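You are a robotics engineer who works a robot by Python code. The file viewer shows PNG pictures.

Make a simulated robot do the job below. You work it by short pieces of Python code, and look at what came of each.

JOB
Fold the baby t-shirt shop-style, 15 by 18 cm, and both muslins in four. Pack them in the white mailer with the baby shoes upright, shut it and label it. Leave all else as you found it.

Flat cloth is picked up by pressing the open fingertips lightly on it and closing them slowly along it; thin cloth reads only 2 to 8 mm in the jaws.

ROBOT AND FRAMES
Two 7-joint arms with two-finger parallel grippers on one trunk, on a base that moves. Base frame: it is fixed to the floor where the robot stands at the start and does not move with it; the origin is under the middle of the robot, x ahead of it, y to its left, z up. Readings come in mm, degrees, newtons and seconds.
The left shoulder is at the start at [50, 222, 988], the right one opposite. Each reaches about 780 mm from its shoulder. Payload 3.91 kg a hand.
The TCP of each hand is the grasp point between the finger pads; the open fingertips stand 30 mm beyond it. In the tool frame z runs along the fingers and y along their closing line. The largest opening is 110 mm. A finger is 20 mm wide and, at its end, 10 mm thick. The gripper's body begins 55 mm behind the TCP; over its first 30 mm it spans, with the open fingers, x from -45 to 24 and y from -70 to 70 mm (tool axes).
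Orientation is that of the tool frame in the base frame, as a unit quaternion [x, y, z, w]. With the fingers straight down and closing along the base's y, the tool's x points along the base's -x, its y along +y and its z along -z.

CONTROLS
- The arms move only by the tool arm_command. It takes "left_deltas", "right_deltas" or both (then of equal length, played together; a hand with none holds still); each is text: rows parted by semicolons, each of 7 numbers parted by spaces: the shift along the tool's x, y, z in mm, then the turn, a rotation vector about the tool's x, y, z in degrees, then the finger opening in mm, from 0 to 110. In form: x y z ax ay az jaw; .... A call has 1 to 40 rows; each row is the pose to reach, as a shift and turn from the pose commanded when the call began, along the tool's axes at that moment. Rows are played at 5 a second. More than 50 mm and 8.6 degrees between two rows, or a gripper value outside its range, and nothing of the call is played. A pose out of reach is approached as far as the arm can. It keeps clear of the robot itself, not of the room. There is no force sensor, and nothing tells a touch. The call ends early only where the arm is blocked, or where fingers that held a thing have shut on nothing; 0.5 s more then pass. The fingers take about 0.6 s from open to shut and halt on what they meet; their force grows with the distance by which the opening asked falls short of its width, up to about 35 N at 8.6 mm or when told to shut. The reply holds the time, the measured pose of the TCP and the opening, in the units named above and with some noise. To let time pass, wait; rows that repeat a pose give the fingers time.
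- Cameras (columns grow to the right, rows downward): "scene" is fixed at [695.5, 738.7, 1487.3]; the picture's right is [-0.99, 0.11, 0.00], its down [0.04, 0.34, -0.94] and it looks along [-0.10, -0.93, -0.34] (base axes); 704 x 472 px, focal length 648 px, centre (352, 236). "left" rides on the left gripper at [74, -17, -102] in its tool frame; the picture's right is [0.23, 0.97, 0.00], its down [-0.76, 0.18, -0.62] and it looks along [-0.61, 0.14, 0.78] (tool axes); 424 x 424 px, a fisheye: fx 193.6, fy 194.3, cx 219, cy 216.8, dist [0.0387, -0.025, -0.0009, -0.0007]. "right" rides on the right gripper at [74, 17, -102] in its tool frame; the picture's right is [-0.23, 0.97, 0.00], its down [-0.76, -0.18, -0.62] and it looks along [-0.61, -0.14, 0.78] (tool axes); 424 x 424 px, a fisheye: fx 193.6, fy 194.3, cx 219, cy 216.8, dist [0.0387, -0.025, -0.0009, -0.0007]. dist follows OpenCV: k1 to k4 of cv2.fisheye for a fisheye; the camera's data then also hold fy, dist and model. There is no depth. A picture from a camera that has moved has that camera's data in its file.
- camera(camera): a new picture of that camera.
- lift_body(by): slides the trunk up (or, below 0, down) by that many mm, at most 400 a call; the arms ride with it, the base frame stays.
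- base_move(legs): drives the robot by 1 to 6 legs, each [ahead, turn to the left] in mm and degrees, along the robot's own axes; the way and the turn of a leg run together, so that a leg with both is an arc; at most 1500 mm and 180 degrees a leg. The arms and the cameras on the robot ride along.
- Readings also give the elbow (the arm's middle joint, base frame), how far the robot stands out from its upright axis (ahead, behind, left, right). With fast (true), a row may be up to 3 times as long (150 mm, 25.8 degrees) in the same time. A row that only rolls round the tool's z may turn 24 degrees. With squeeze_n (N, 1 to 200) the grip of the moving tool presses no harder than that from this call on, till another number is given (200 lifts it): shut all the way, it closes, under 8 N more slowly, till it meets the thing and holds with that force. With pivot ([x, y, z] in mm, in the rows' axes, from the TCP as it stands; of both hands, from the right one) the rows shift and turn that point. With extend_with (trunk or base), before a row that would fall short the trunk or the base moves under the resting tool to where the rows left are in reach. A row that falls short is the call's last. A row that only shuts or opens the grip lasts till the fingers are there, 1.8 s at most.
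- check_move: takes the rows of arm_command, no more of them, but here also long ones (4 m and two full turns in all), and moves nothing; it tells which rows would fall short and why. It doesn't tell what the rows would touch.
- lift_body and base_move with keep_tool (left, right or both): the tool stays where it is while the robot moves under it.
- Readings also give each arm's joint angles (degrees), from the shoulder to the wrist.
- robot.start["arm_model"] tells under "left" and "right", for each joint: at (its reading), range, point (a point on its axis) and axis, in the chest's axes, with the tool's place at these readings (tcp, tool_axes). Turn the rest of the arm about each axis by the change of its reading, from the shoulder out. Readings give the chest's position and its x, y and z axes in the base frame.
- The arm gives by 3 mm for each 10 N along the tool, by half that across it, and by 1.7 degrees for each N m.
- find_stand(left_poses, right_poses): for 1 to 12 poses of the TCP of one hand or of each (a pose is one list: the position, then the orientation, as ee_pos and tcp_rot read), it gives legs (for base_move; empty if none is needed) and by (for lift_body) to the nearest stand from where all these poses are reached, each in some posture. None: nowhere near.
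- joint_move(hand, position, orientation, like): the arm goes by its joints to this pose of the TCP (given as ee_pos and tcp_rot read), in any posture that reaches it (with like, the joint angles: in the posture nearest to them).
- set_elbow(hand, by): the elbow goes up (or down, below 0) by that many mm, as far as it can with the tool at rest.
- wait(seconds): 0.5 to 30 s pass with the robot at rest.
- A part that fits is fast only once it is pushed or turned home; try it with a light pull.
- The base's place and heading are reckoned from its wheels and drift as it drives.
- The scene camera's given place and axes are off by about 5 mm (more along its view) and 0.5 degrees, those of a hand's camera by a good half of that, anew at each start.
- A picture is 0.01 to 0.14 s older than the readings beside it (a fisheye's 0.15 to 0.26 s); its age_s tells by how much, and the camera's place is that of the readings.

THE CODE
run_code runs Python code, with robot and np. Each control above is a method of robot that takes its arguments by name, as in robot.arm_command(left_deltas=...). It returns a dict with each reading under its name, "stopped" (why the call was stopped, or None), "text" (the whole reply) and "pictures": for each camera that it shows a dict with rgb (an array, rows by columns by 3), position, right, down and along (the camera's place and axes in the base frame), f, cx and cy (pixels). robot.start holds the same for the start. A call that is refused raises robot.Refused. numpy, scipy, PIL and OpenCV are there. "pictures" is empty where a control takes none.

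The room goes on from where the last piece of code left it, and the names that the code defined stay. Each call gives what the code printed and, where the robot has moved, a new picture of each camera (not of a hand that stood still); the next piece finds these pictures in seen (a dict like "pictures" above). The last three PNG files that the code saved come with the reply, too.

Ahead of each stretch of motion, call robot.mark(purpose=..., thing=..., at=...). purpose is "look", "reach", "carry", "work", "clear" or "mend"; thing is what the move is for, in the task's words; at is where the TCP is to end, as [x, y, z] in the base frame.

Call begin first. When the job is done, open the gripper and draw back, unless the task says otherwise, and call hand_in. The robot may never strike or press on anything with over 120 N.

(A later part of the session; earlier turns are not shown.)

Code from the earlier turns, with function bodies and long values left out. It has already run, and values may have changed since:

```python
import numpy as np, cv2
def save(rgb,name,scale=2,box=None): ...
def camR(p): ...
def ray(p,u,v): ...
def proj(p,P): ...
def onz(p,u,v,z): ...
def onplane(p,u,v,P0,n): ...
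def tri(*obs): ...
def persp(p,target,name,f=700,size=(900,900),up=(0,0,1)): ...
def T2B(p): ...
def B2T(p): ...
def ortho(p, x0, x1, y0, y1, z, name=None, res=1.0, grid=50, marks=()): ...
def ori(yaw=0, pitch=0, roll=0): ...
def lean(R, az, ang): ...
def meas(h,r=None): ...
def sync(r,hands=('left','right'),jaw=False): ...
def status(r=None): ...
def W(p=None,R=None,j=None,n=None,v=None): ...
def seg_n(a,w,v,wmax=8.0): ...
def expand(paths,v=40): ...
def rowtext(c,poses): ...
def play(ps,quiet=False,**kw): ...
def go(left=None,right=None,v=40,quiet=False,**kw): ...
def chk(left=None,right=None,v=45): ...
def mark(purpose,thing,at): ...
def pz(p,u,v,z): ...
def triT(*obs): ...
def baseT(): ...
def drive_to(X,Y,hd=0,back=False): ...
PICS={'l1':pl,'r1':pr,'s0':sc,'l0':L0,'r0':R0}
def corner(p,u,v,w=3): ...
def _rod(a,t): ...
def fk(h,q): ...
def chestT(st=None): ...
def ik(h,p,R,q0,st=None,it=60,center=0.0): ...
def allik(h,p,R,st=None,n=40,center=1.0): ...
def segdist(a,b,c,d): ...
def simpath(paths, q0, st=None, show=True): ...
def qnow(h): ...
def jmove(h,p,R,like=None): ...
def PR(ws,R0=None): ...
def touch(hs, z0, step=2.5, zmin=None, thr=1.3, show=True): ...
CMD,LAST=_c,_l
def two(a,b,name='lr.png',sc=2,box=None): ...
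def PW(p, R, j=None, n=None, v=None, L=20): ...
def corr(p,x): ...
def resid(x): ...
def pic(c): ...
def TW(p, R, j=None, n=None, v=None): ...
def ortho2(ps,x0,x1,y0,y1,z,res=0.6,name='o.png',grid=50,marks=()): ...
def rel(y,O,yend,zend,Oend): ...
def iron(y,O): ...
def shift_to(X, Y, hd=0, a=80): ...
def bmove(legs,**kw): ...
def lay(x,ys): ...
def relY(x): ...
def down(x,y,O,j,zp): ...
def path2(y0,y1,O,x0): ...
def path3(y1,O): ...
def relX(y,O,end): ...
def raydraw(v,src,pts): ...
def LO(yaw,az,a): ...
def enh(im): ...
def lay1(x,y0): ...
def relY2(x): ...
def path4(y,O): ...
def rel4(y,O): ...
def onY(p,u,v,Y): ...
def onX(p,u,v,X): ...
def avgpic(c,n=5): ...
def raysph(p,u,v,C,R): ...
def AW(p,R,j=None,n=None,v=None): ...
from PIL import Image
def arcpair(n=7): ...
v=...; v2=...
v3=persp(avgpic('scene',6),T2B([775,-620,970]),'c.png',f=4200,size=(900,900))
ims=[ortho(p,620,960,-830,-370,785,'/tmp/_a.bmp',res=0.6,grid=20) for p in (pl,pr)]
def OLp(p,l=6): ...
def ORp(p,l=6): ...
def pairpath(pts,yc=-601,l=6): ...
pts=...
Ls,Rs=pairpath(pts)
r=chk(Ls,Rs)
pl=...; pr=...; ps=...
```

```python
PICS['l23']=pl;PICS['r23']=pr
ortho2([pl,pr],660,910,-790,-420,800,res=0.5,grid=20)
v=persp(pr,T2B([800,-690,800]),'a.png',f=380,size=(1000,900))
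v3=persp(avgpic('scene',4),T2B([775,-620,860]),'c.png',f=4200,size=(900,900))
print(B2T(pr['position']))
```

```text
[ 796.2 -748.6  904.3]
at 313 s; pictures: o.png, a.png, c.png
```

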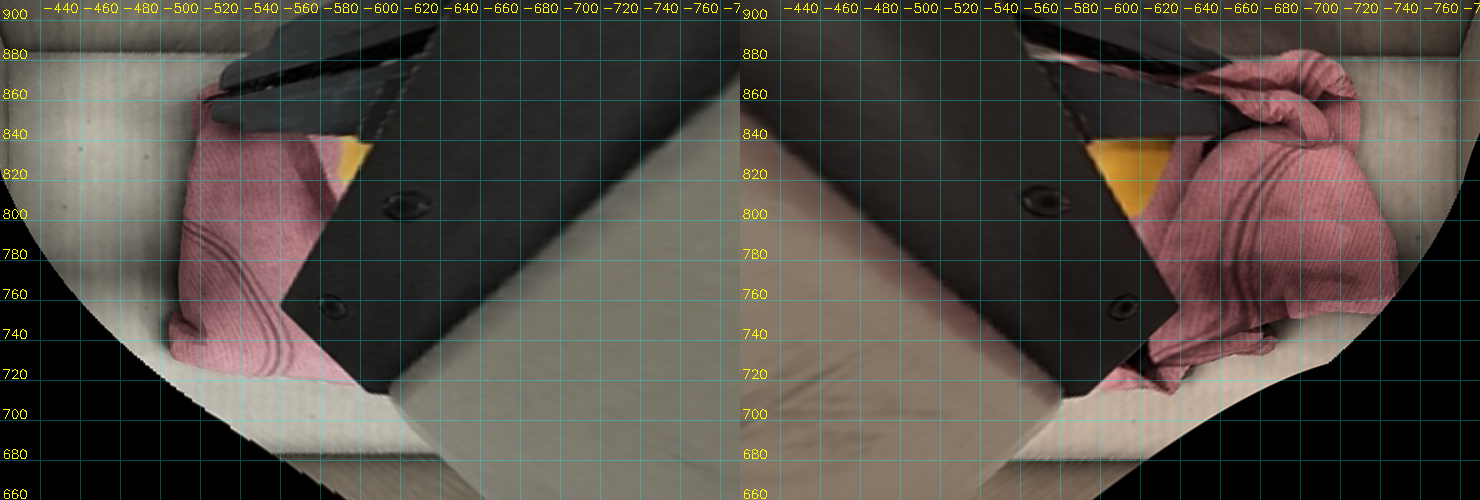

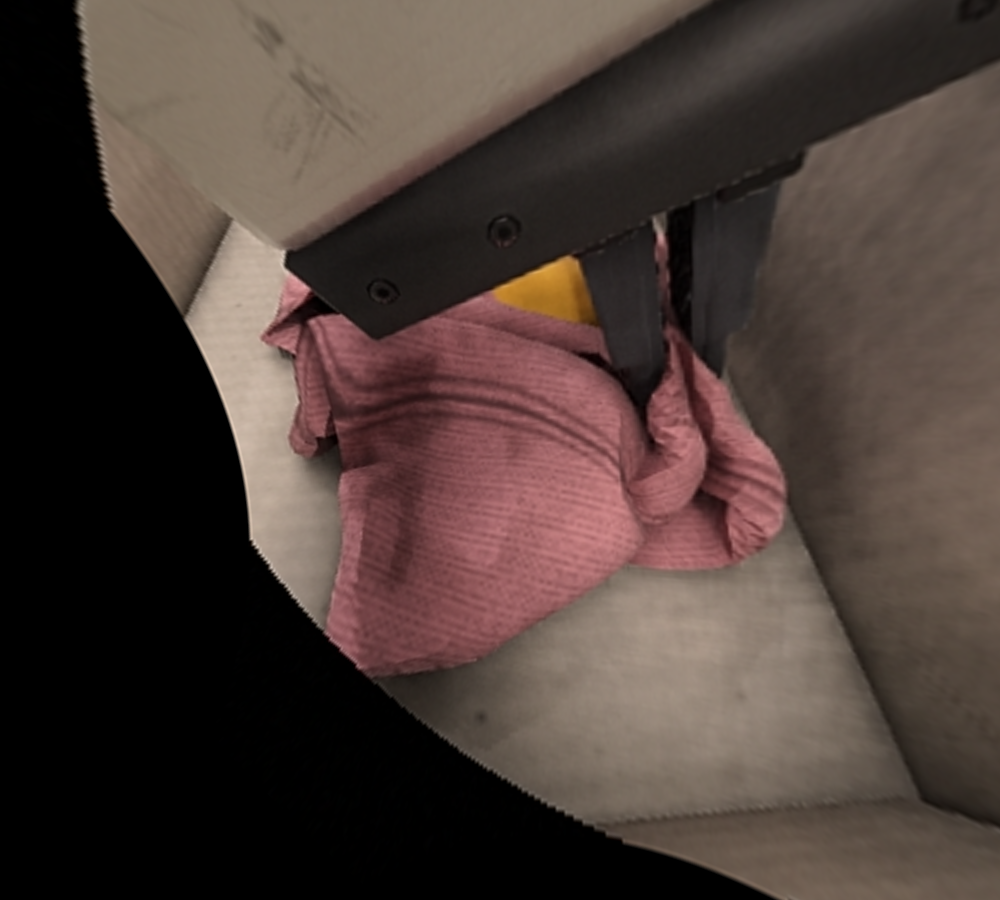

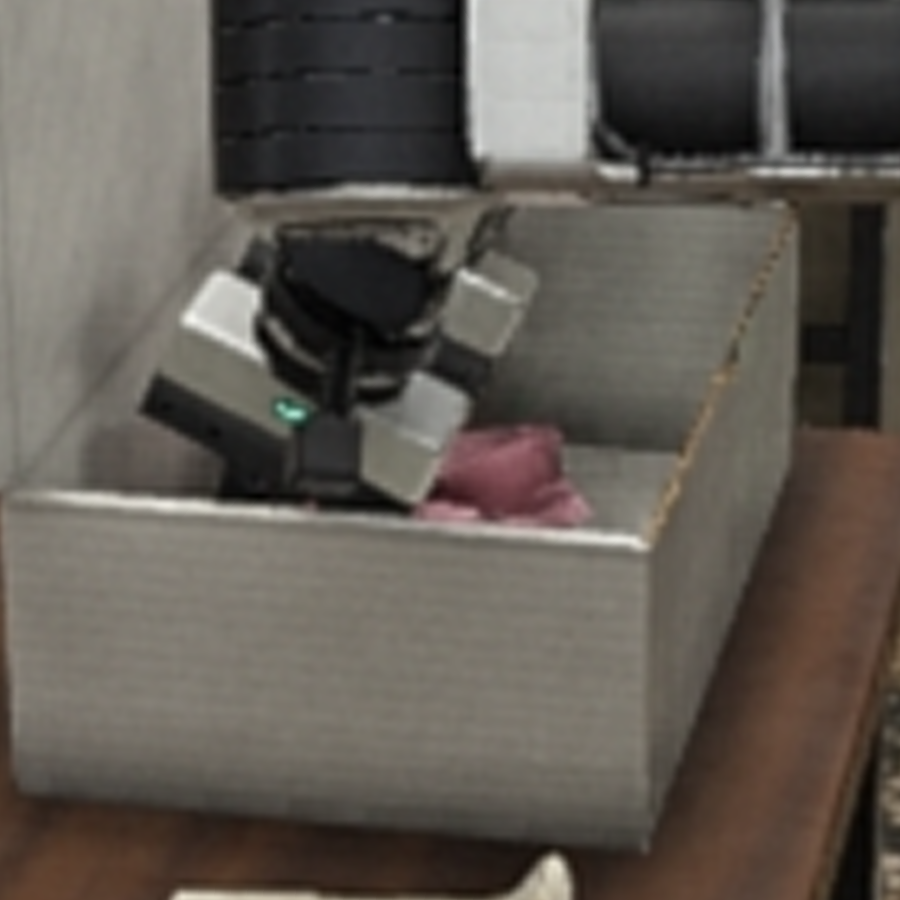

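```python
print(LAST['r']['text'])
for k in PICS:
    p=PICS[k]; print(k,B2T(p['position']).round(), end=' | ')
ks=['l1','r1','l2','r2','l4','r4','l5','r5','l6','r6','l7','r7','l8','r8','l9','r9','l10','r10','l16','r16','l17','r17','l18','r18']
ims=[cv2.putText(np.array(Image.fromarray(np.asarray(PICS[k]['rgb']).astype(np.uint8)).resize((300,300))),k,(5,20),0,0.7,(255,255,0),2) for k in ks]
Image.fromarray(np.vstack([np.hstack(ims[i:i+6]) for i in range(0,24,6)])).save('a.png')
```

```text
time_s: 313.2
left_ee_pos: [662.8, -756.4, 825.6]
left_tcp_rot: [0.787, 0.575, 0.09, 0.205]
left_gripper_width: 2.9
left_joint angles: [94.2, 23.4, -114.9, 108.6, 58.0, -61.3, 6.8]
left_elbow: [626.0, -452.0, 1111.0]
right_ee_pos: [626.8, -879.3, 825.7]
right_tcp_rot: [-0.593, 0.774, -0.143, 0.169]
right_gripper_width: 5.1
right_joint angles: [84.8, 34.5, -104.3, 112.2, 54.0, -66.8, -3.9]
right_elbow: [401.0, -1114.0, 1071.0]
left joints allow a turn about the tool's z of: [200.0, -230.0]
right joints allow a turn about the tool's z of: [240.0, -190.0]
trunk travel left (down, up): [-340.0, 142.0]
robot x, y, heading: [216.1, -667.5, -16.7]
stands out: [480.0, 290.0, 390.0, 440.0]
chest position: [216.3, -667.4, 1098.9]
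chest axes: [[0.9575, -0.2883, 0.0004], [0.2883, 0.9575, 0.0], [-0.0004, 0.0001, 1.0]]
l1 [ 662.  173. 1121.] | r1 [ 679. -161. 1100.] | s0 [ 457.  906. 1487.] | l0 [ 266.   46. 1120.] | r0 [ 375. -270. 1100.] | l2 [ 662.  173. 1230.] | r2 [ 679. -162. 1209.] | r3 [ 856.  137. 1030.] | l4 [578. 120. 936.] | r4 [871. 156. 935.] | l5 [ 579.   53. 1207.] | r5 [ 857.   36. 1197.] | l6 [ 607.  152. 1055.] | r6 [ 826.  136. 1074.] | l7 [ 617.  236. 1065.] | r7 [ 831.  230. 1075.] | l8 [ 822.  386. 1084.] | r8 [ 805.   49. 1084.] | l9 [ 807.  312. 1104.] | r9 [ 809.  -16. 1105.] | l10 [ 607.  -86. 1102.] | r10 [ 758. -204. 1102.] | l11 [ 567. -200. 1057.] | r11 [ 817. -189. 1058.] | l12 [ 712.  -73. 1054.] | r12 [ 701. -348. 1066.] | l13 [923. -33. 992.] | l14 [ 687.  -23. 1215.] | l15 [ 787.   -3. 1064.] | s15 [ 457.  906. 1487.] | l16 [ 753.  157. 1084.] | r16 [ 735. -120. 1085.] | l17 [ 728.  129. 1084.] | r17 [ 733. -145. 1085.] | l18 [ 745.  174. 1064.] | r18 [ 742. -197. 1065.] | l19 [ 707. -434. 1240.] | r19 [ 628. -735. 1161.] | l20 [ 746. -487. 1174.] | r20 [ 762. -738. 1046.] | l21 [ 763. -405. 1007.] | l22 [ 750. -450. 1170.] | r22 [ 747. -752. 1170.] | s22 [ 457.  906. 1487.] | l23 [ 798. -454.  904.] | r23 [ 796. -749.  904.] |
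at 313 s; pictures: a.png
```

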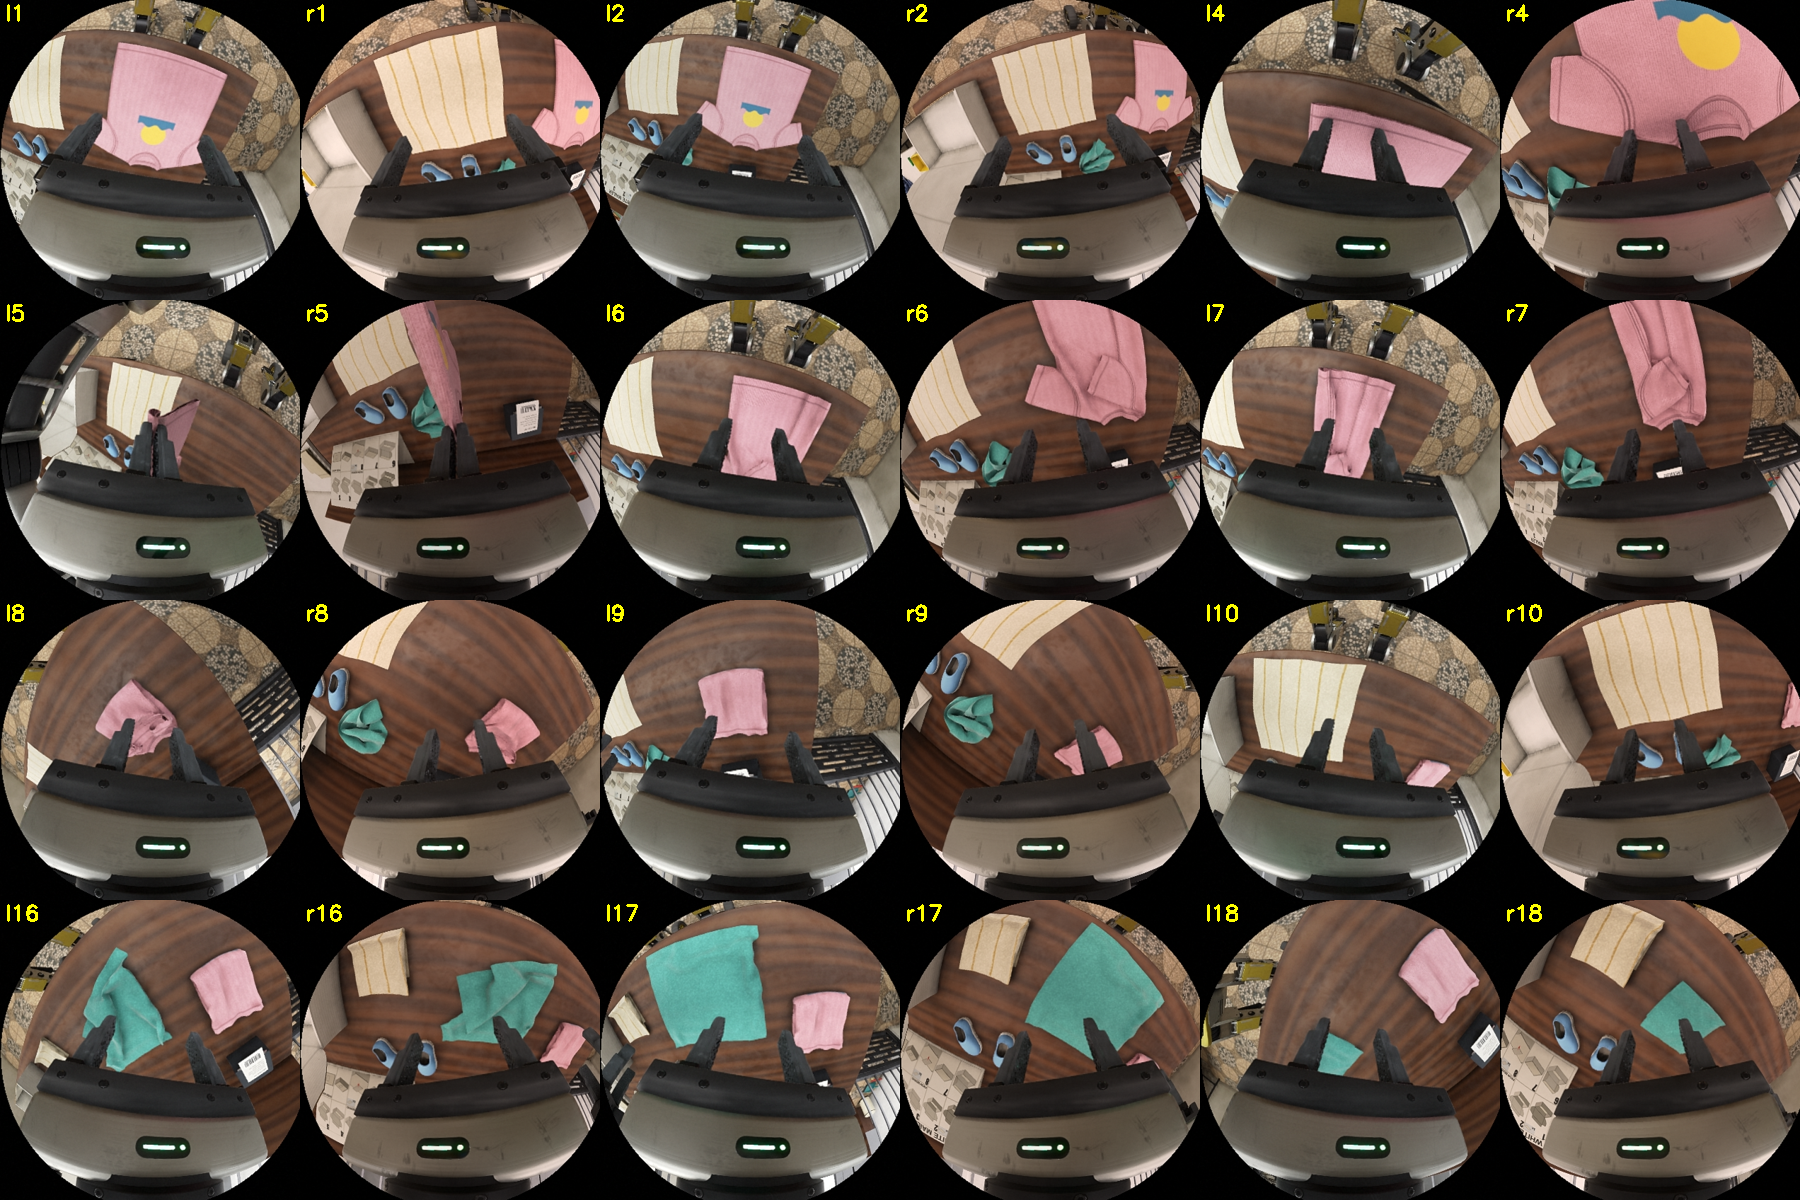

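```python
a=ortho(PICS['l2'],600,1040,-80,400,783,'/tmp/_a.bmp',res=0.7,grid=50)
b=ortho(PICS['r7'],600,1040,60,400,790,'/tmp/_a.bmp',res=0.7,grid=50)
c=ortho(PICS['l7'],600,1040,60,400,790,'/tmp/_a.bmp',res=0.7,grid=50)
Image.fromarray(np.hstack([a,b,c])).save('a.png')
a=ortho(PICS['l9'],740,1040,100,400,795,'/tmp/_a.bmp',res=0.5,grid=50)
b=ortho(PICS['l16'],740,1040,100,400,795,'/tmp/_a.bmp',res=0.5,grid=50)
c=ortho(PICS['l18'],740,1040,100,400,795,'/tmp/_a.bmp',res=0.5,grid=50)
Image.fromarray(np.hstack([a,b,c])).save('b.png')
```

```text
at 313 s; pictures: a.png, b.png
```

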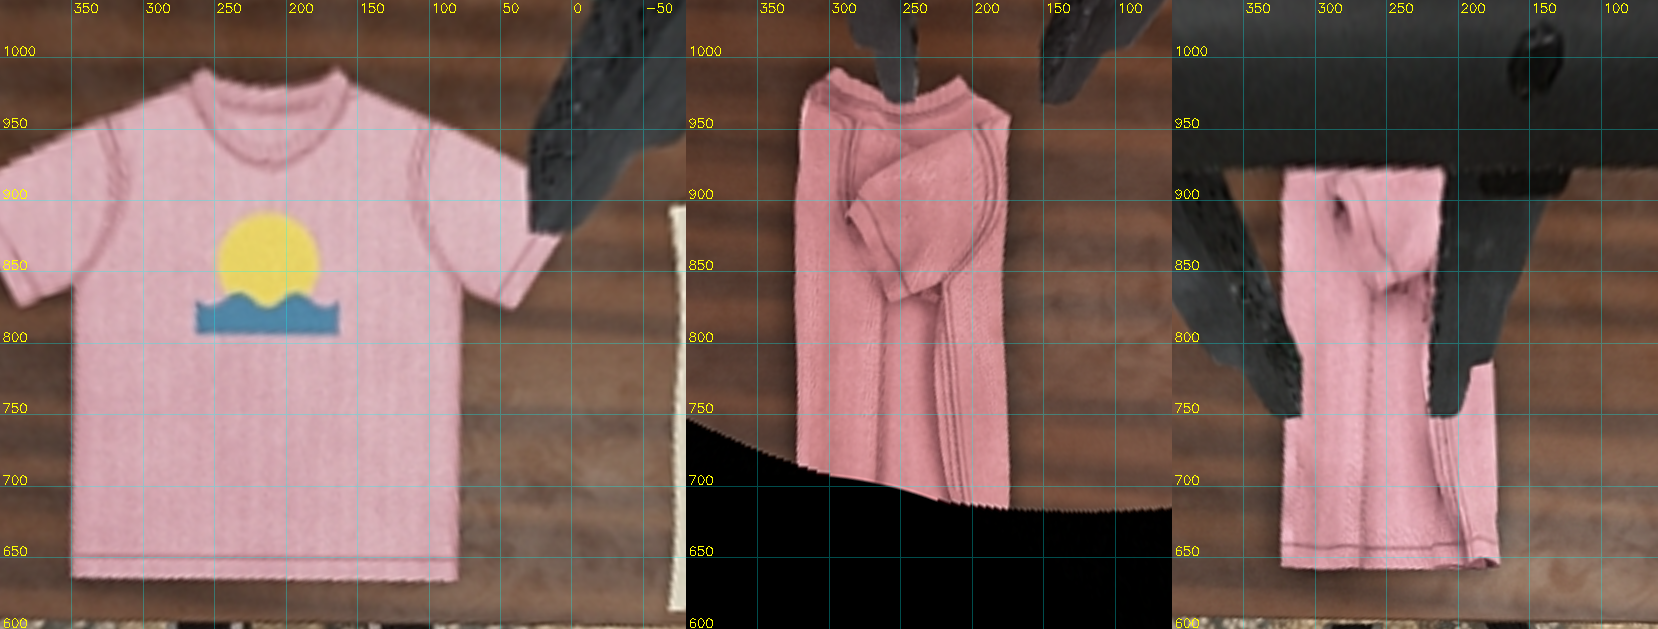

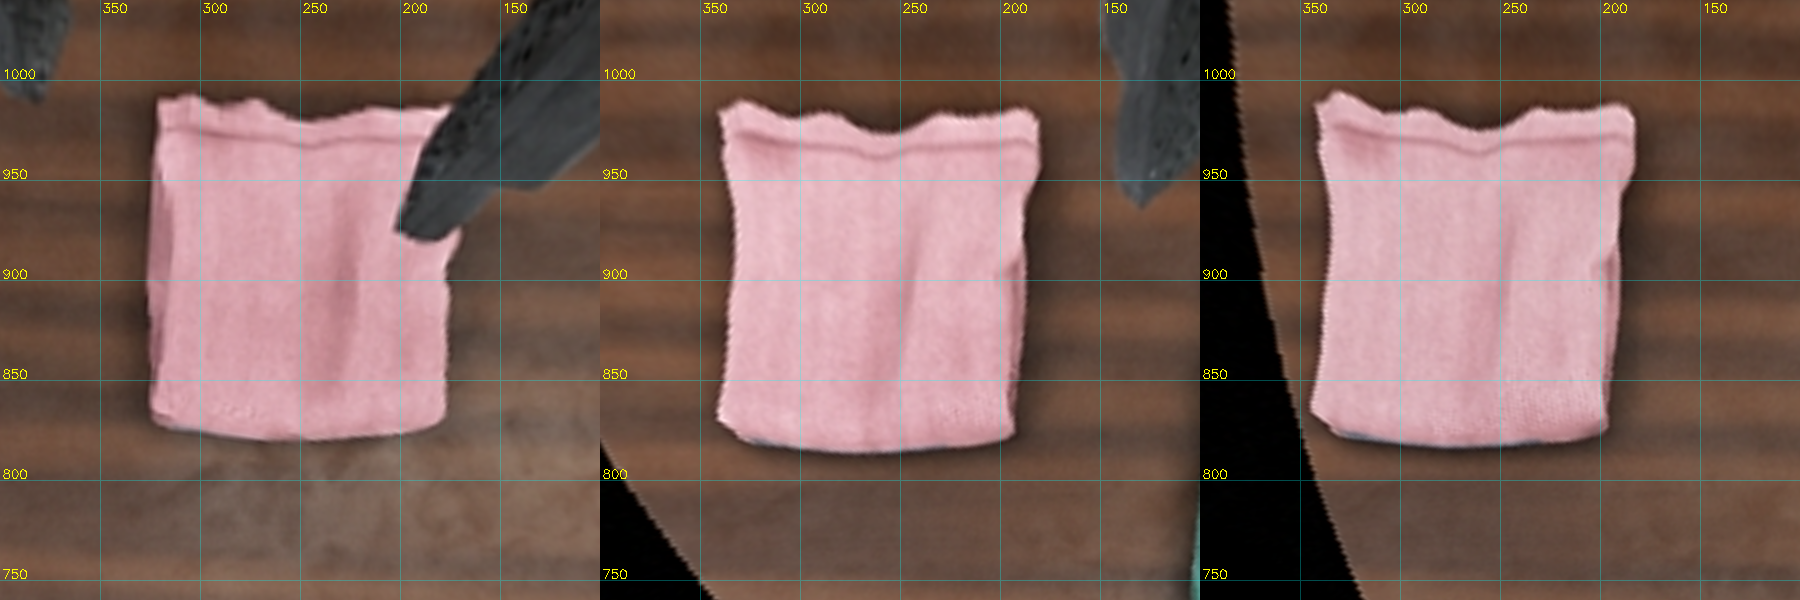

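```python
mark('mend','t-shirt',[790,-530,1000])
Ls,Rs=pairpath([(861,18,25,0,122,dict(j=26,n=2)),(850,60,22,0,126,dict(j=26)),(800,150,8,0,150,dict(j=60)),(780,190,0,0,170,dict(j=70))])
go(Ls,Rs)
pl=avgpic('left',3); pr=avgpic('right',3); PICS['l24']=pl;PICS['r24']=pr
ortho2([pl,pr],660,910,-790,-420,800,res=0.45,grid=20)
```

```text
left T [ 779.6 -512.8 1002.2] err [-0.4  0.1  0.4] rot err 0.4 jaw 70.2 q [111.7, 32.1, -96.9, 109.9, 110.0, -82.2, -13.3] elb [ 694. -216. 1193.]
right T [ 780.7 -688.5 1001.1] err [ 0.7  0.6 -0.7] rot err 0.3 jaw 70.4 q [104.3, 39.7, -88.5, 112.6, 105.7, -89.8, -16.6] elb [ 679. -976. 1158.]
t 316.2 base [ 396.8 -578.6] hd -0.2 chest z 1097.8 stopped None
at 316 s; pictures: scene, right, left, o.png
```

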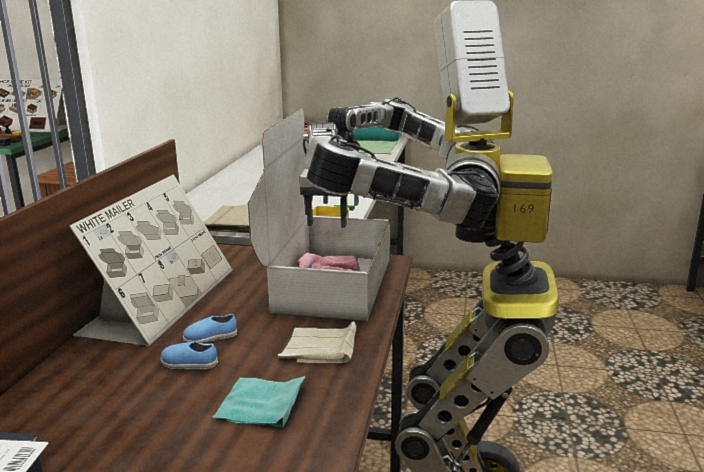

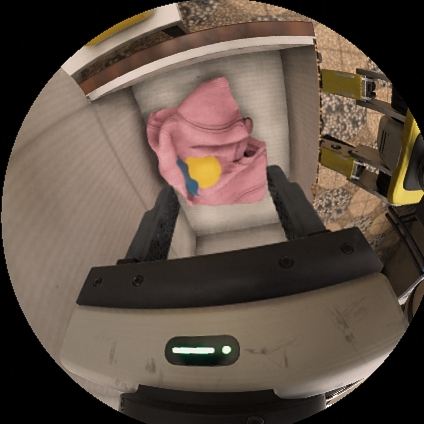

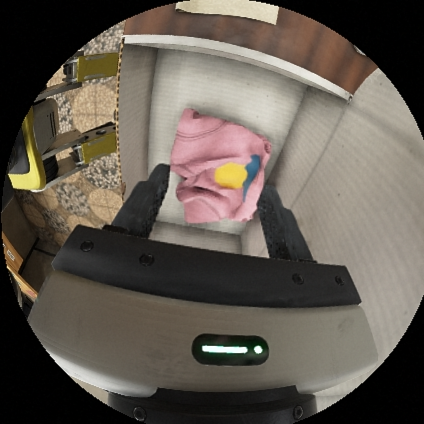

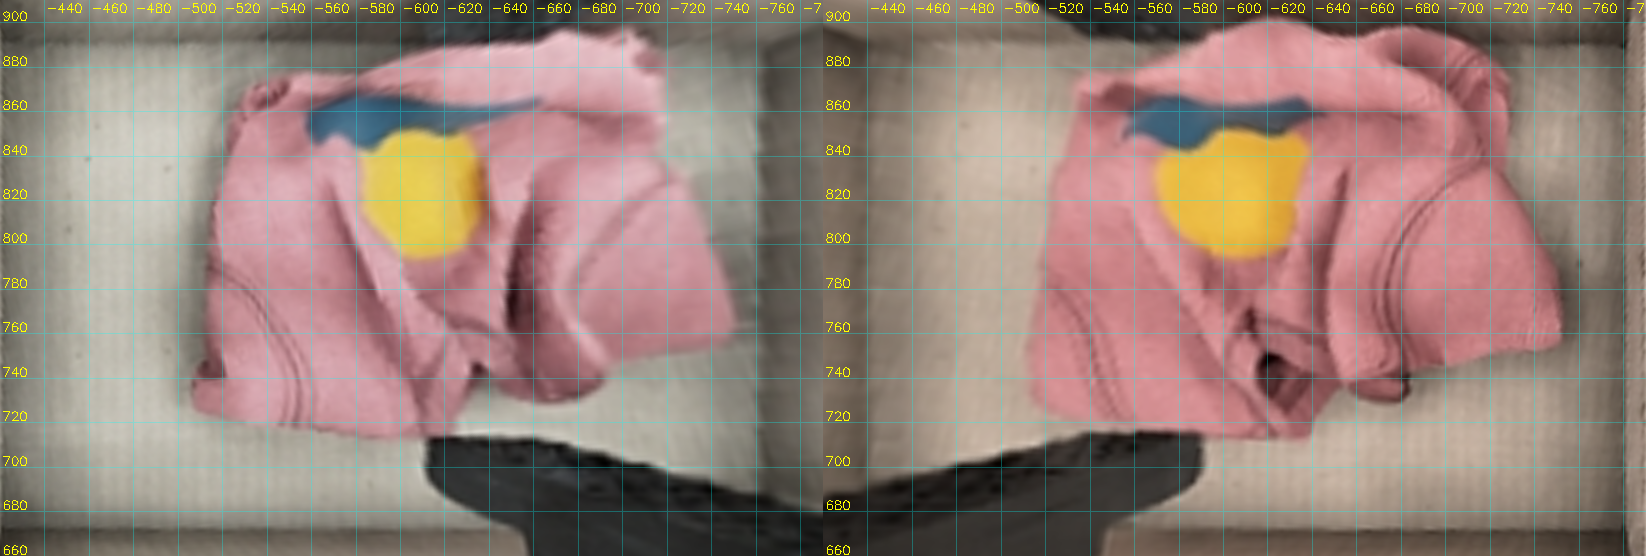

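```python
OA=OLp(-3); OB=ORp(-3)
L=[TW([752,-556,110],OA,38),TW([750,-558,35],OA,38),TW([750,-558,8],OA,v=12),W(n=1),W(j=0,n=7),W(n=1),TW([755,-550,60],OA,v=20)]
R=[TW([776,-682,110],OB,38),TW([775,-680,35],OB,38),TW([775,-680,8],OB,v=12),W(n=1),W(j=0,n=7),W(n=1),TW([770,-690,60],OB,v=20)]
r=chk(L,R)
if 'every row' in r['text']:
    mark('mend','t-shirt',[750,-558,820])
    go(L,R)
    pl=pic('left'); pr=pic('right'); two(pl,pr,'a.png',2)
```

```text
check(20 rows): every row is in reach
left T [ 756.7 -546.3  872. ] err [0.2 0.6 0.2] rot err 0.4 jaw 7.5 q [99.1, 24.8, -107.4, 111.5, 96.8, -68.4, -5.8] elb [ 724. -251. 1137.]
right T [ 772.  -693.5  871.2] err [ 0.4 -0.4 -0.6] rot err 0.2 jaw 1.9 q [90.5, 40.9, -98.3, 114.8, 91.8, -77.7, -17.1] elb [ 683. -982. 1098.]
t 326.4 base [ 396.8 -578.6] hd -0.2 chest z 1098.9 stopped None
at 327 s; pictures: scene, right, left, a.png
```

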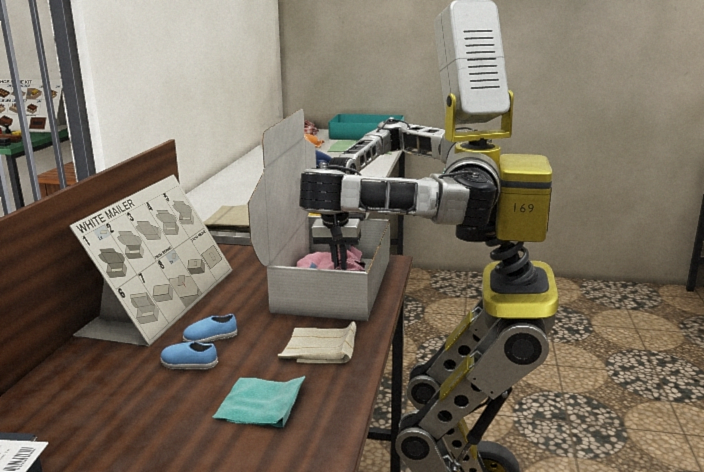

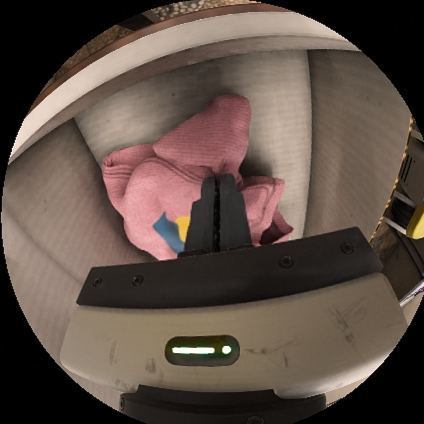

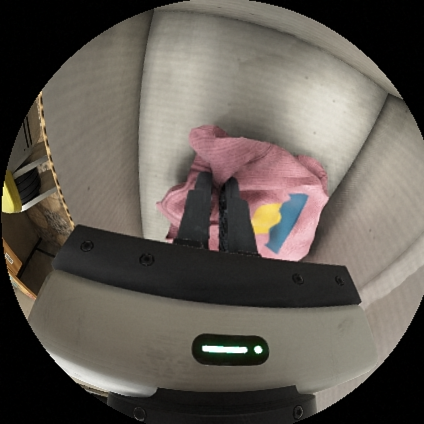

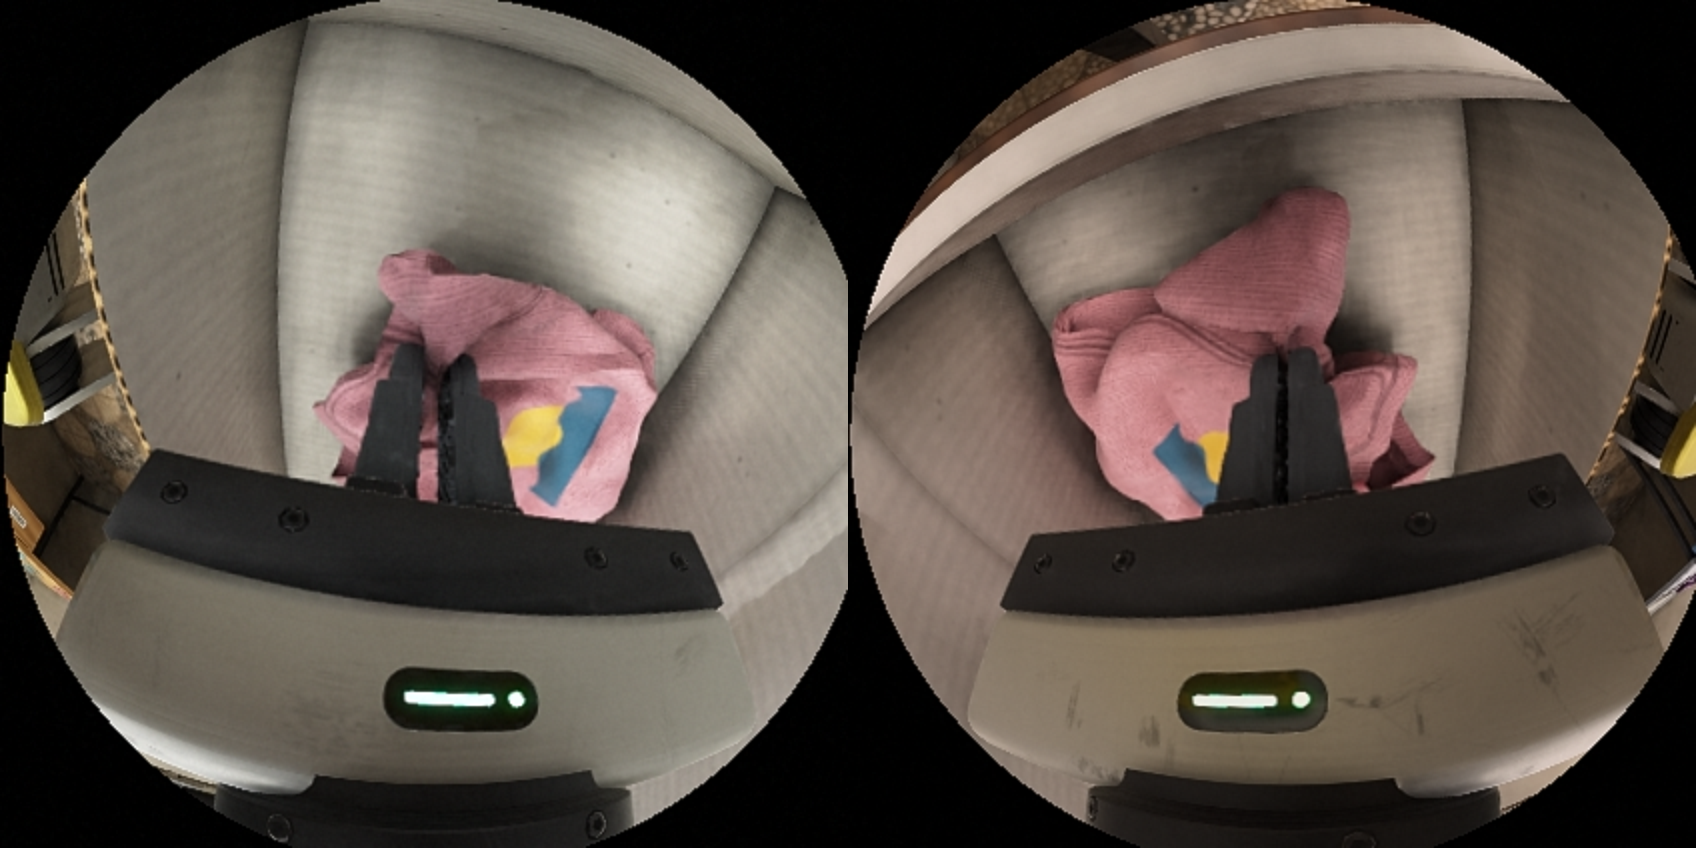

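```python
Ls,Rs=pairpath([(768,150,0,-8,178,dict(v=30)),(765,290,8,0,194,dict(v=35))])
r=chk(Ls,Rs)
if 'every row' in r['text']:
    mark('mend','t-shirt',Ls[-1]['p']+[0,0,135])
    go(Ls,Rs,quiet=True)
    r=robot.lift_body(by=135); sync(r); status(r)
    pl=pic('left'); pr=pic('right'); ps=pic('scene'); two(pl,pr,'a.png',2)
    v3=persp(ps,T2B([775,-600,1050]),'c.png',f=2600,size=(900,900))
```

```text
check(9 rows): every row is in reach
left T [ 761.1 -501.1 1235.9] err [0. 0. 0.] rot err 0.0 jaw 7.5 q [124.6, 34.5, -91.2, 110.8, 116.8, -89.1, -12.3] elb [ 661. -206. 1378.]
right T [ 761.1 -700.7 1235.9] err [0. 0. 0.] rot err 0.0 jaw 1.9 q [116.3, 41.8, -81.6, 113.4, 113.0, -97.0, -14.9] elb [ 655. -986. 1340.]
t 333.9 base [ 396.8 -578.6] hd -0.2 chest z 1232.8 stopped None
at 334 s; pictures: scene, right, left, a.png, c.png
```

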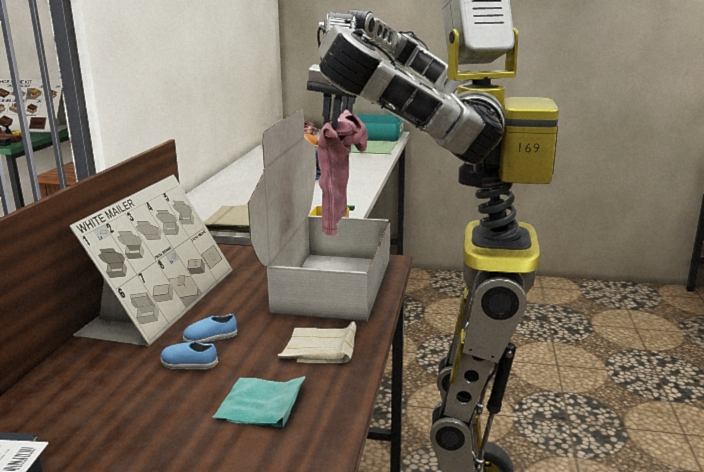

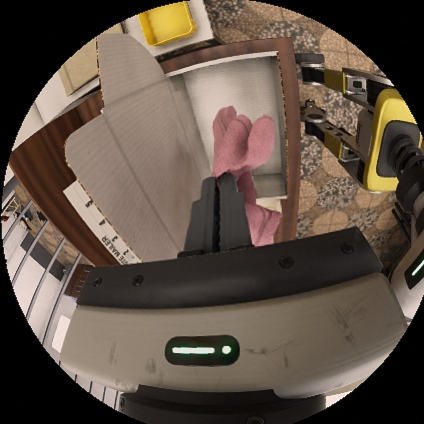

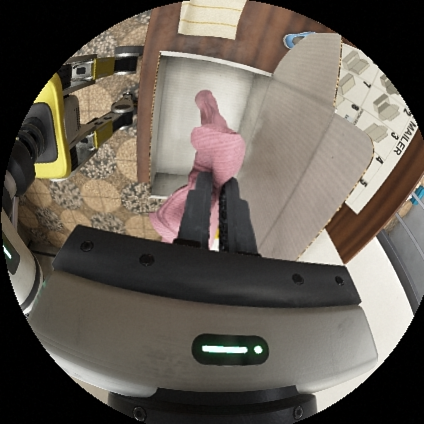

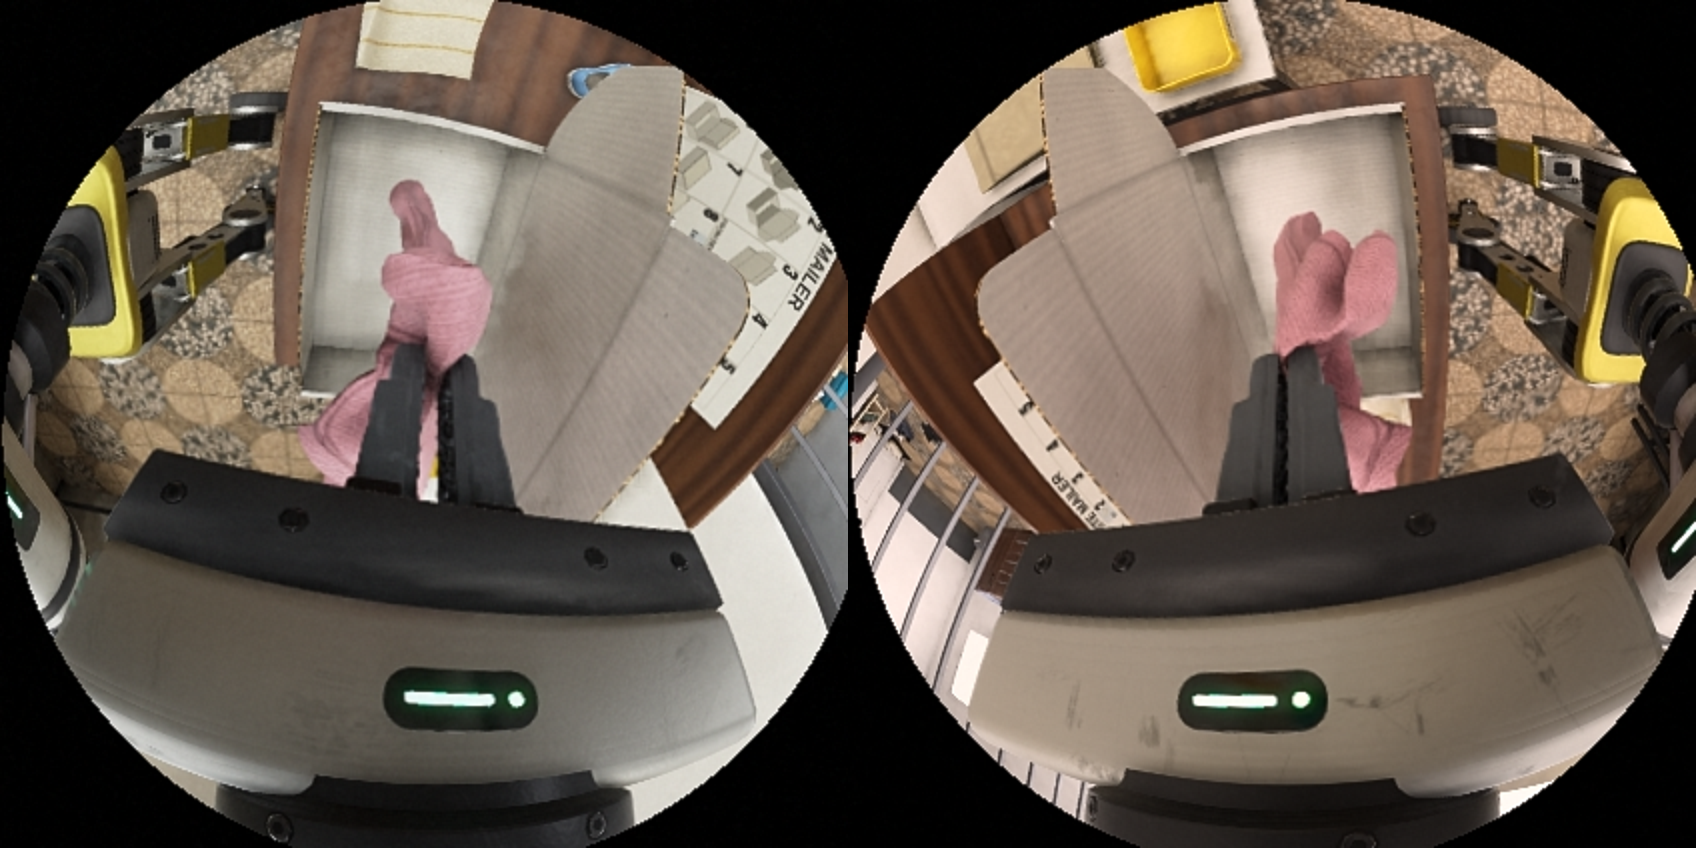

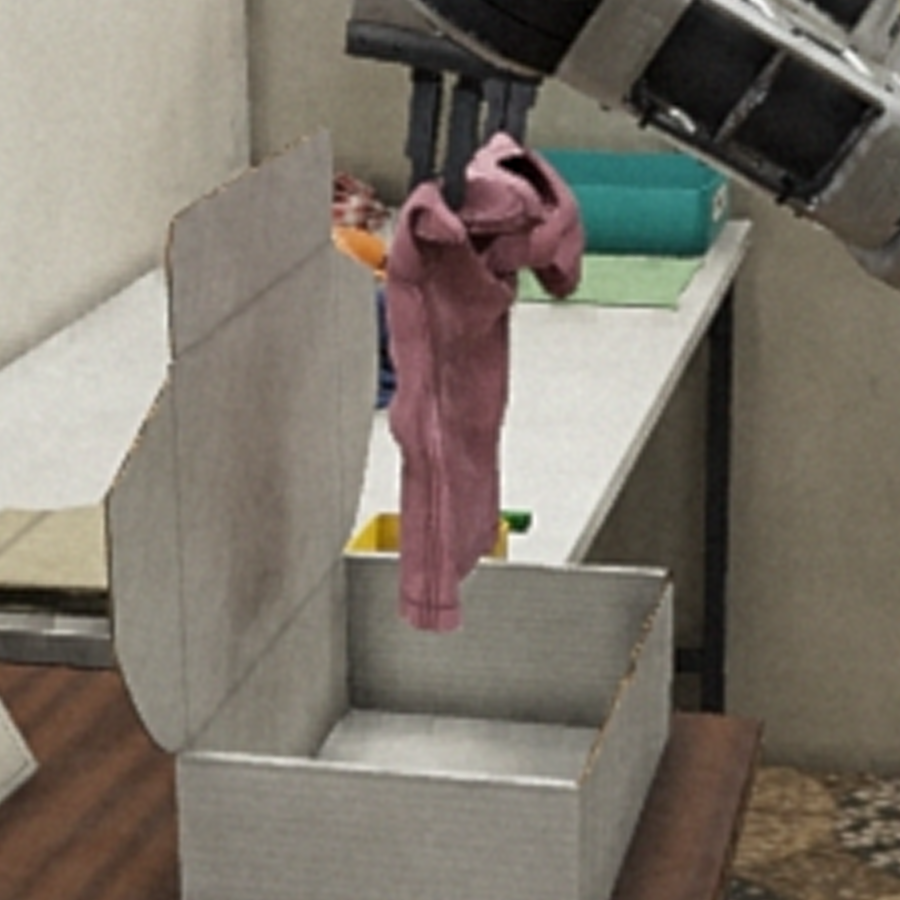

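```python
PICS['l25']=avgpic('left',5); PICS['r25']=avgpic('right',5)
legs=shift_to(390,225,0,200); print(legs)
mark('mend','t-shirt',[755,225,1236])
r=bmove(legs)
pl=pic('left'); pr=pic('right'); ps=pic('scene')
ortho2([pl,pr],560,1200,-200,500,782,res=1.0,grid=50)
```

```text
[[-200, 90.6720902080083], [803.3812763141623, 0], [200, -90.4720902080083]]
left T [ 752.3  289.3 1236.3] err [0. 0. 0.] rot err 0.0 jaw 7.0 q [124.5, 34.6, -91.1, 110.8, 116.7, -89.3, -12.3] elb [ 658.  586. 1378.]
right T [ 748.5   88.6 1236.7] err [0. 0. 0.] rot err 0.0 jaw 1.9 q [116.4, 41.6, -81.6, 113.3, 112.8, -97.4, -14.6] elb [ 638. -193. 1340.]
t 346.3 base [386.5 218. ] hd -1.5 chest z 1232.8 stopped None
at 347 s; pictures: scene, right, left, o.png
```

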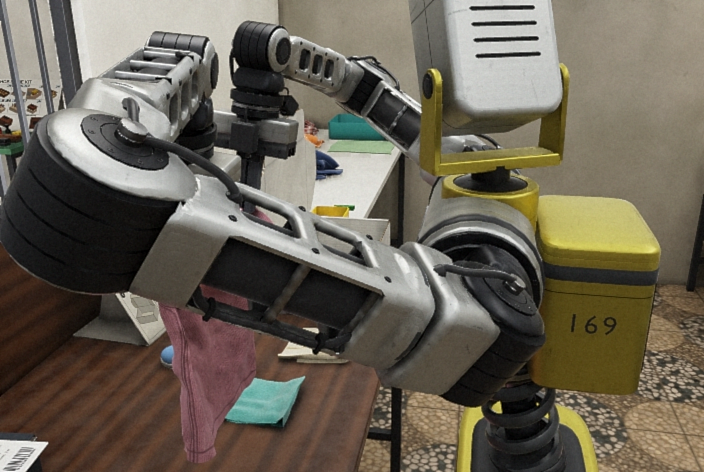

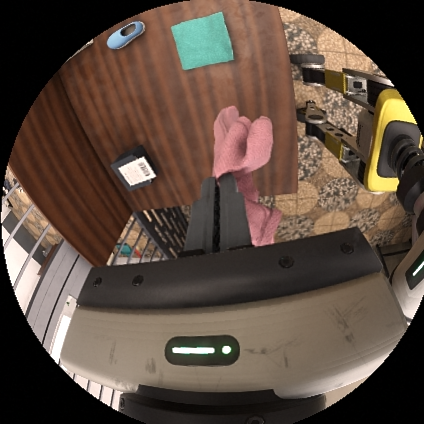

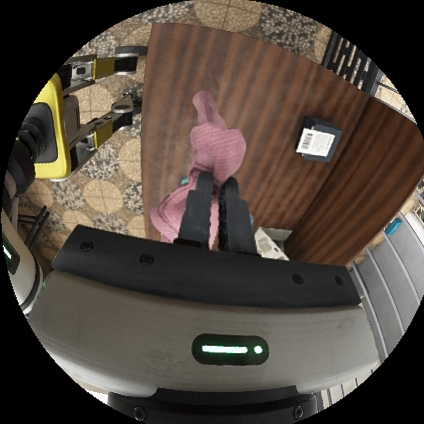

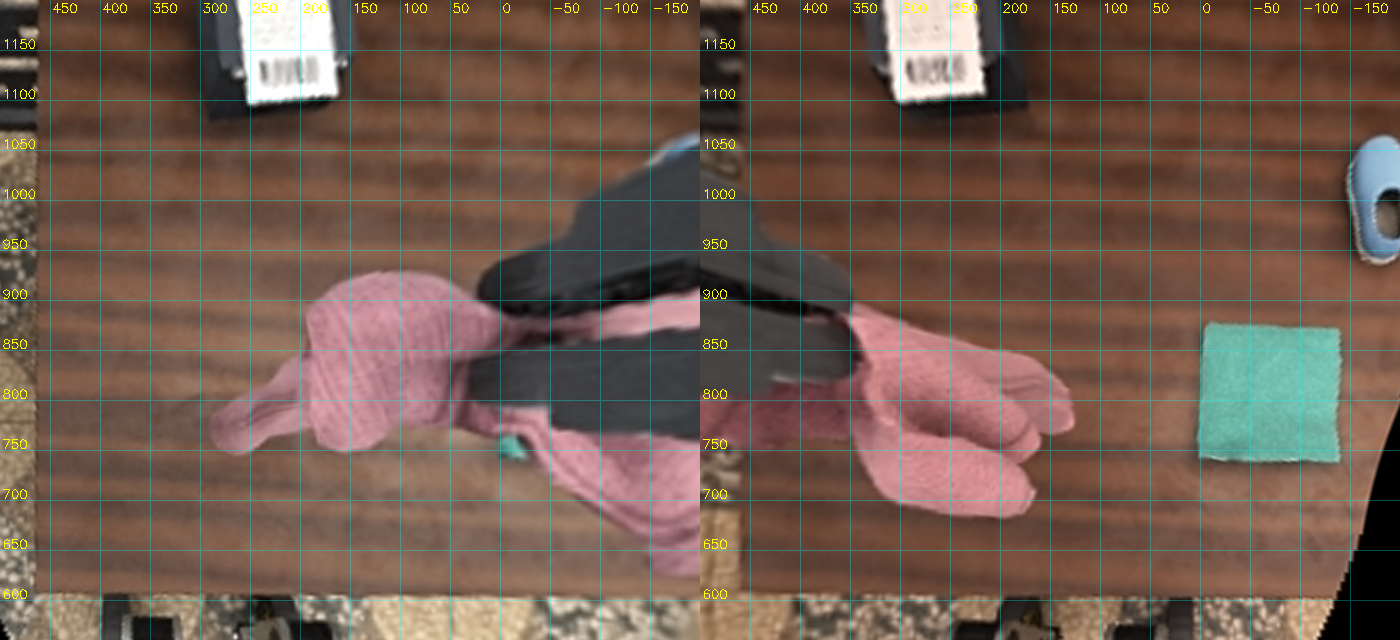

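```python
yc=228
Ls,Rs=pairpath([(598,415,5,0,198)],yc)
r=chk(Ls,Rs)
if 'every row' in r['text']:
    mark('mend','t-shirt',[850,yc,830])
    go(Ls,Rs,quiet=True)
    r=robot.lift_body(by=-190); sync(r); status(r)
    Ls,Rs=pairpath([(690,165,0,0,200),(790,70,-6,0,202),(850,22,-10,0,202)],yc)
    r=chk(Ls,Rs)
    if 'every row' in r['text']:
        go(Ls,Rs,v=30)
        pl=pic('left'); pr=pic('right'); ps=pic('scene')
        two(pl,pr,'a.png',2)
```

```text
check(4 rows): every row is in reach
left T [ 595.8  329.6 1037.8] err [0. 0. 0.] rot err 0.0 jaw 7.0 q [134.4, 46.1, -81.2, 138.5, 135.1, -87.0, 7.3] elb [ 603.  636. 1199.]
right T [ 596.   126.2 1037.6] err [0. 0. 0.] rot err 0.0 jaw 1.9 q [125.1, 37.3, -73.6, 135.2, 130.2, -89.6, 12.4] elb [ 629. -176. 1190.]
t 351.5 base [386.6 218.1] hd -1.5 chest z 1042.7 stopped None
check(9 rows): every row is in reach
left T [854.9 331.3 831.3] err [-0.3 -0.9 -2.1] rot err 0.5 jaw 7.0 q [96.4, 31.7, -104.1, 86.6, 108.0, -80.5, -36.9] elb [ 708.  573. 1067.]
right T [854.2 124.5 831.2] err [-1.   0.7 -2.2] rot err 0.2 jaw 1.9 q [91.4, 24.9, -96.8, 81.8, 103.8, -84.9, -35.5] elb [ 708. -120. 1047.]
t 354.6 base [386.6 218.1] hd -1.5 chest z 1042.3 stopped None
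at 355 s; pictures: scene, right, left, a.png
```

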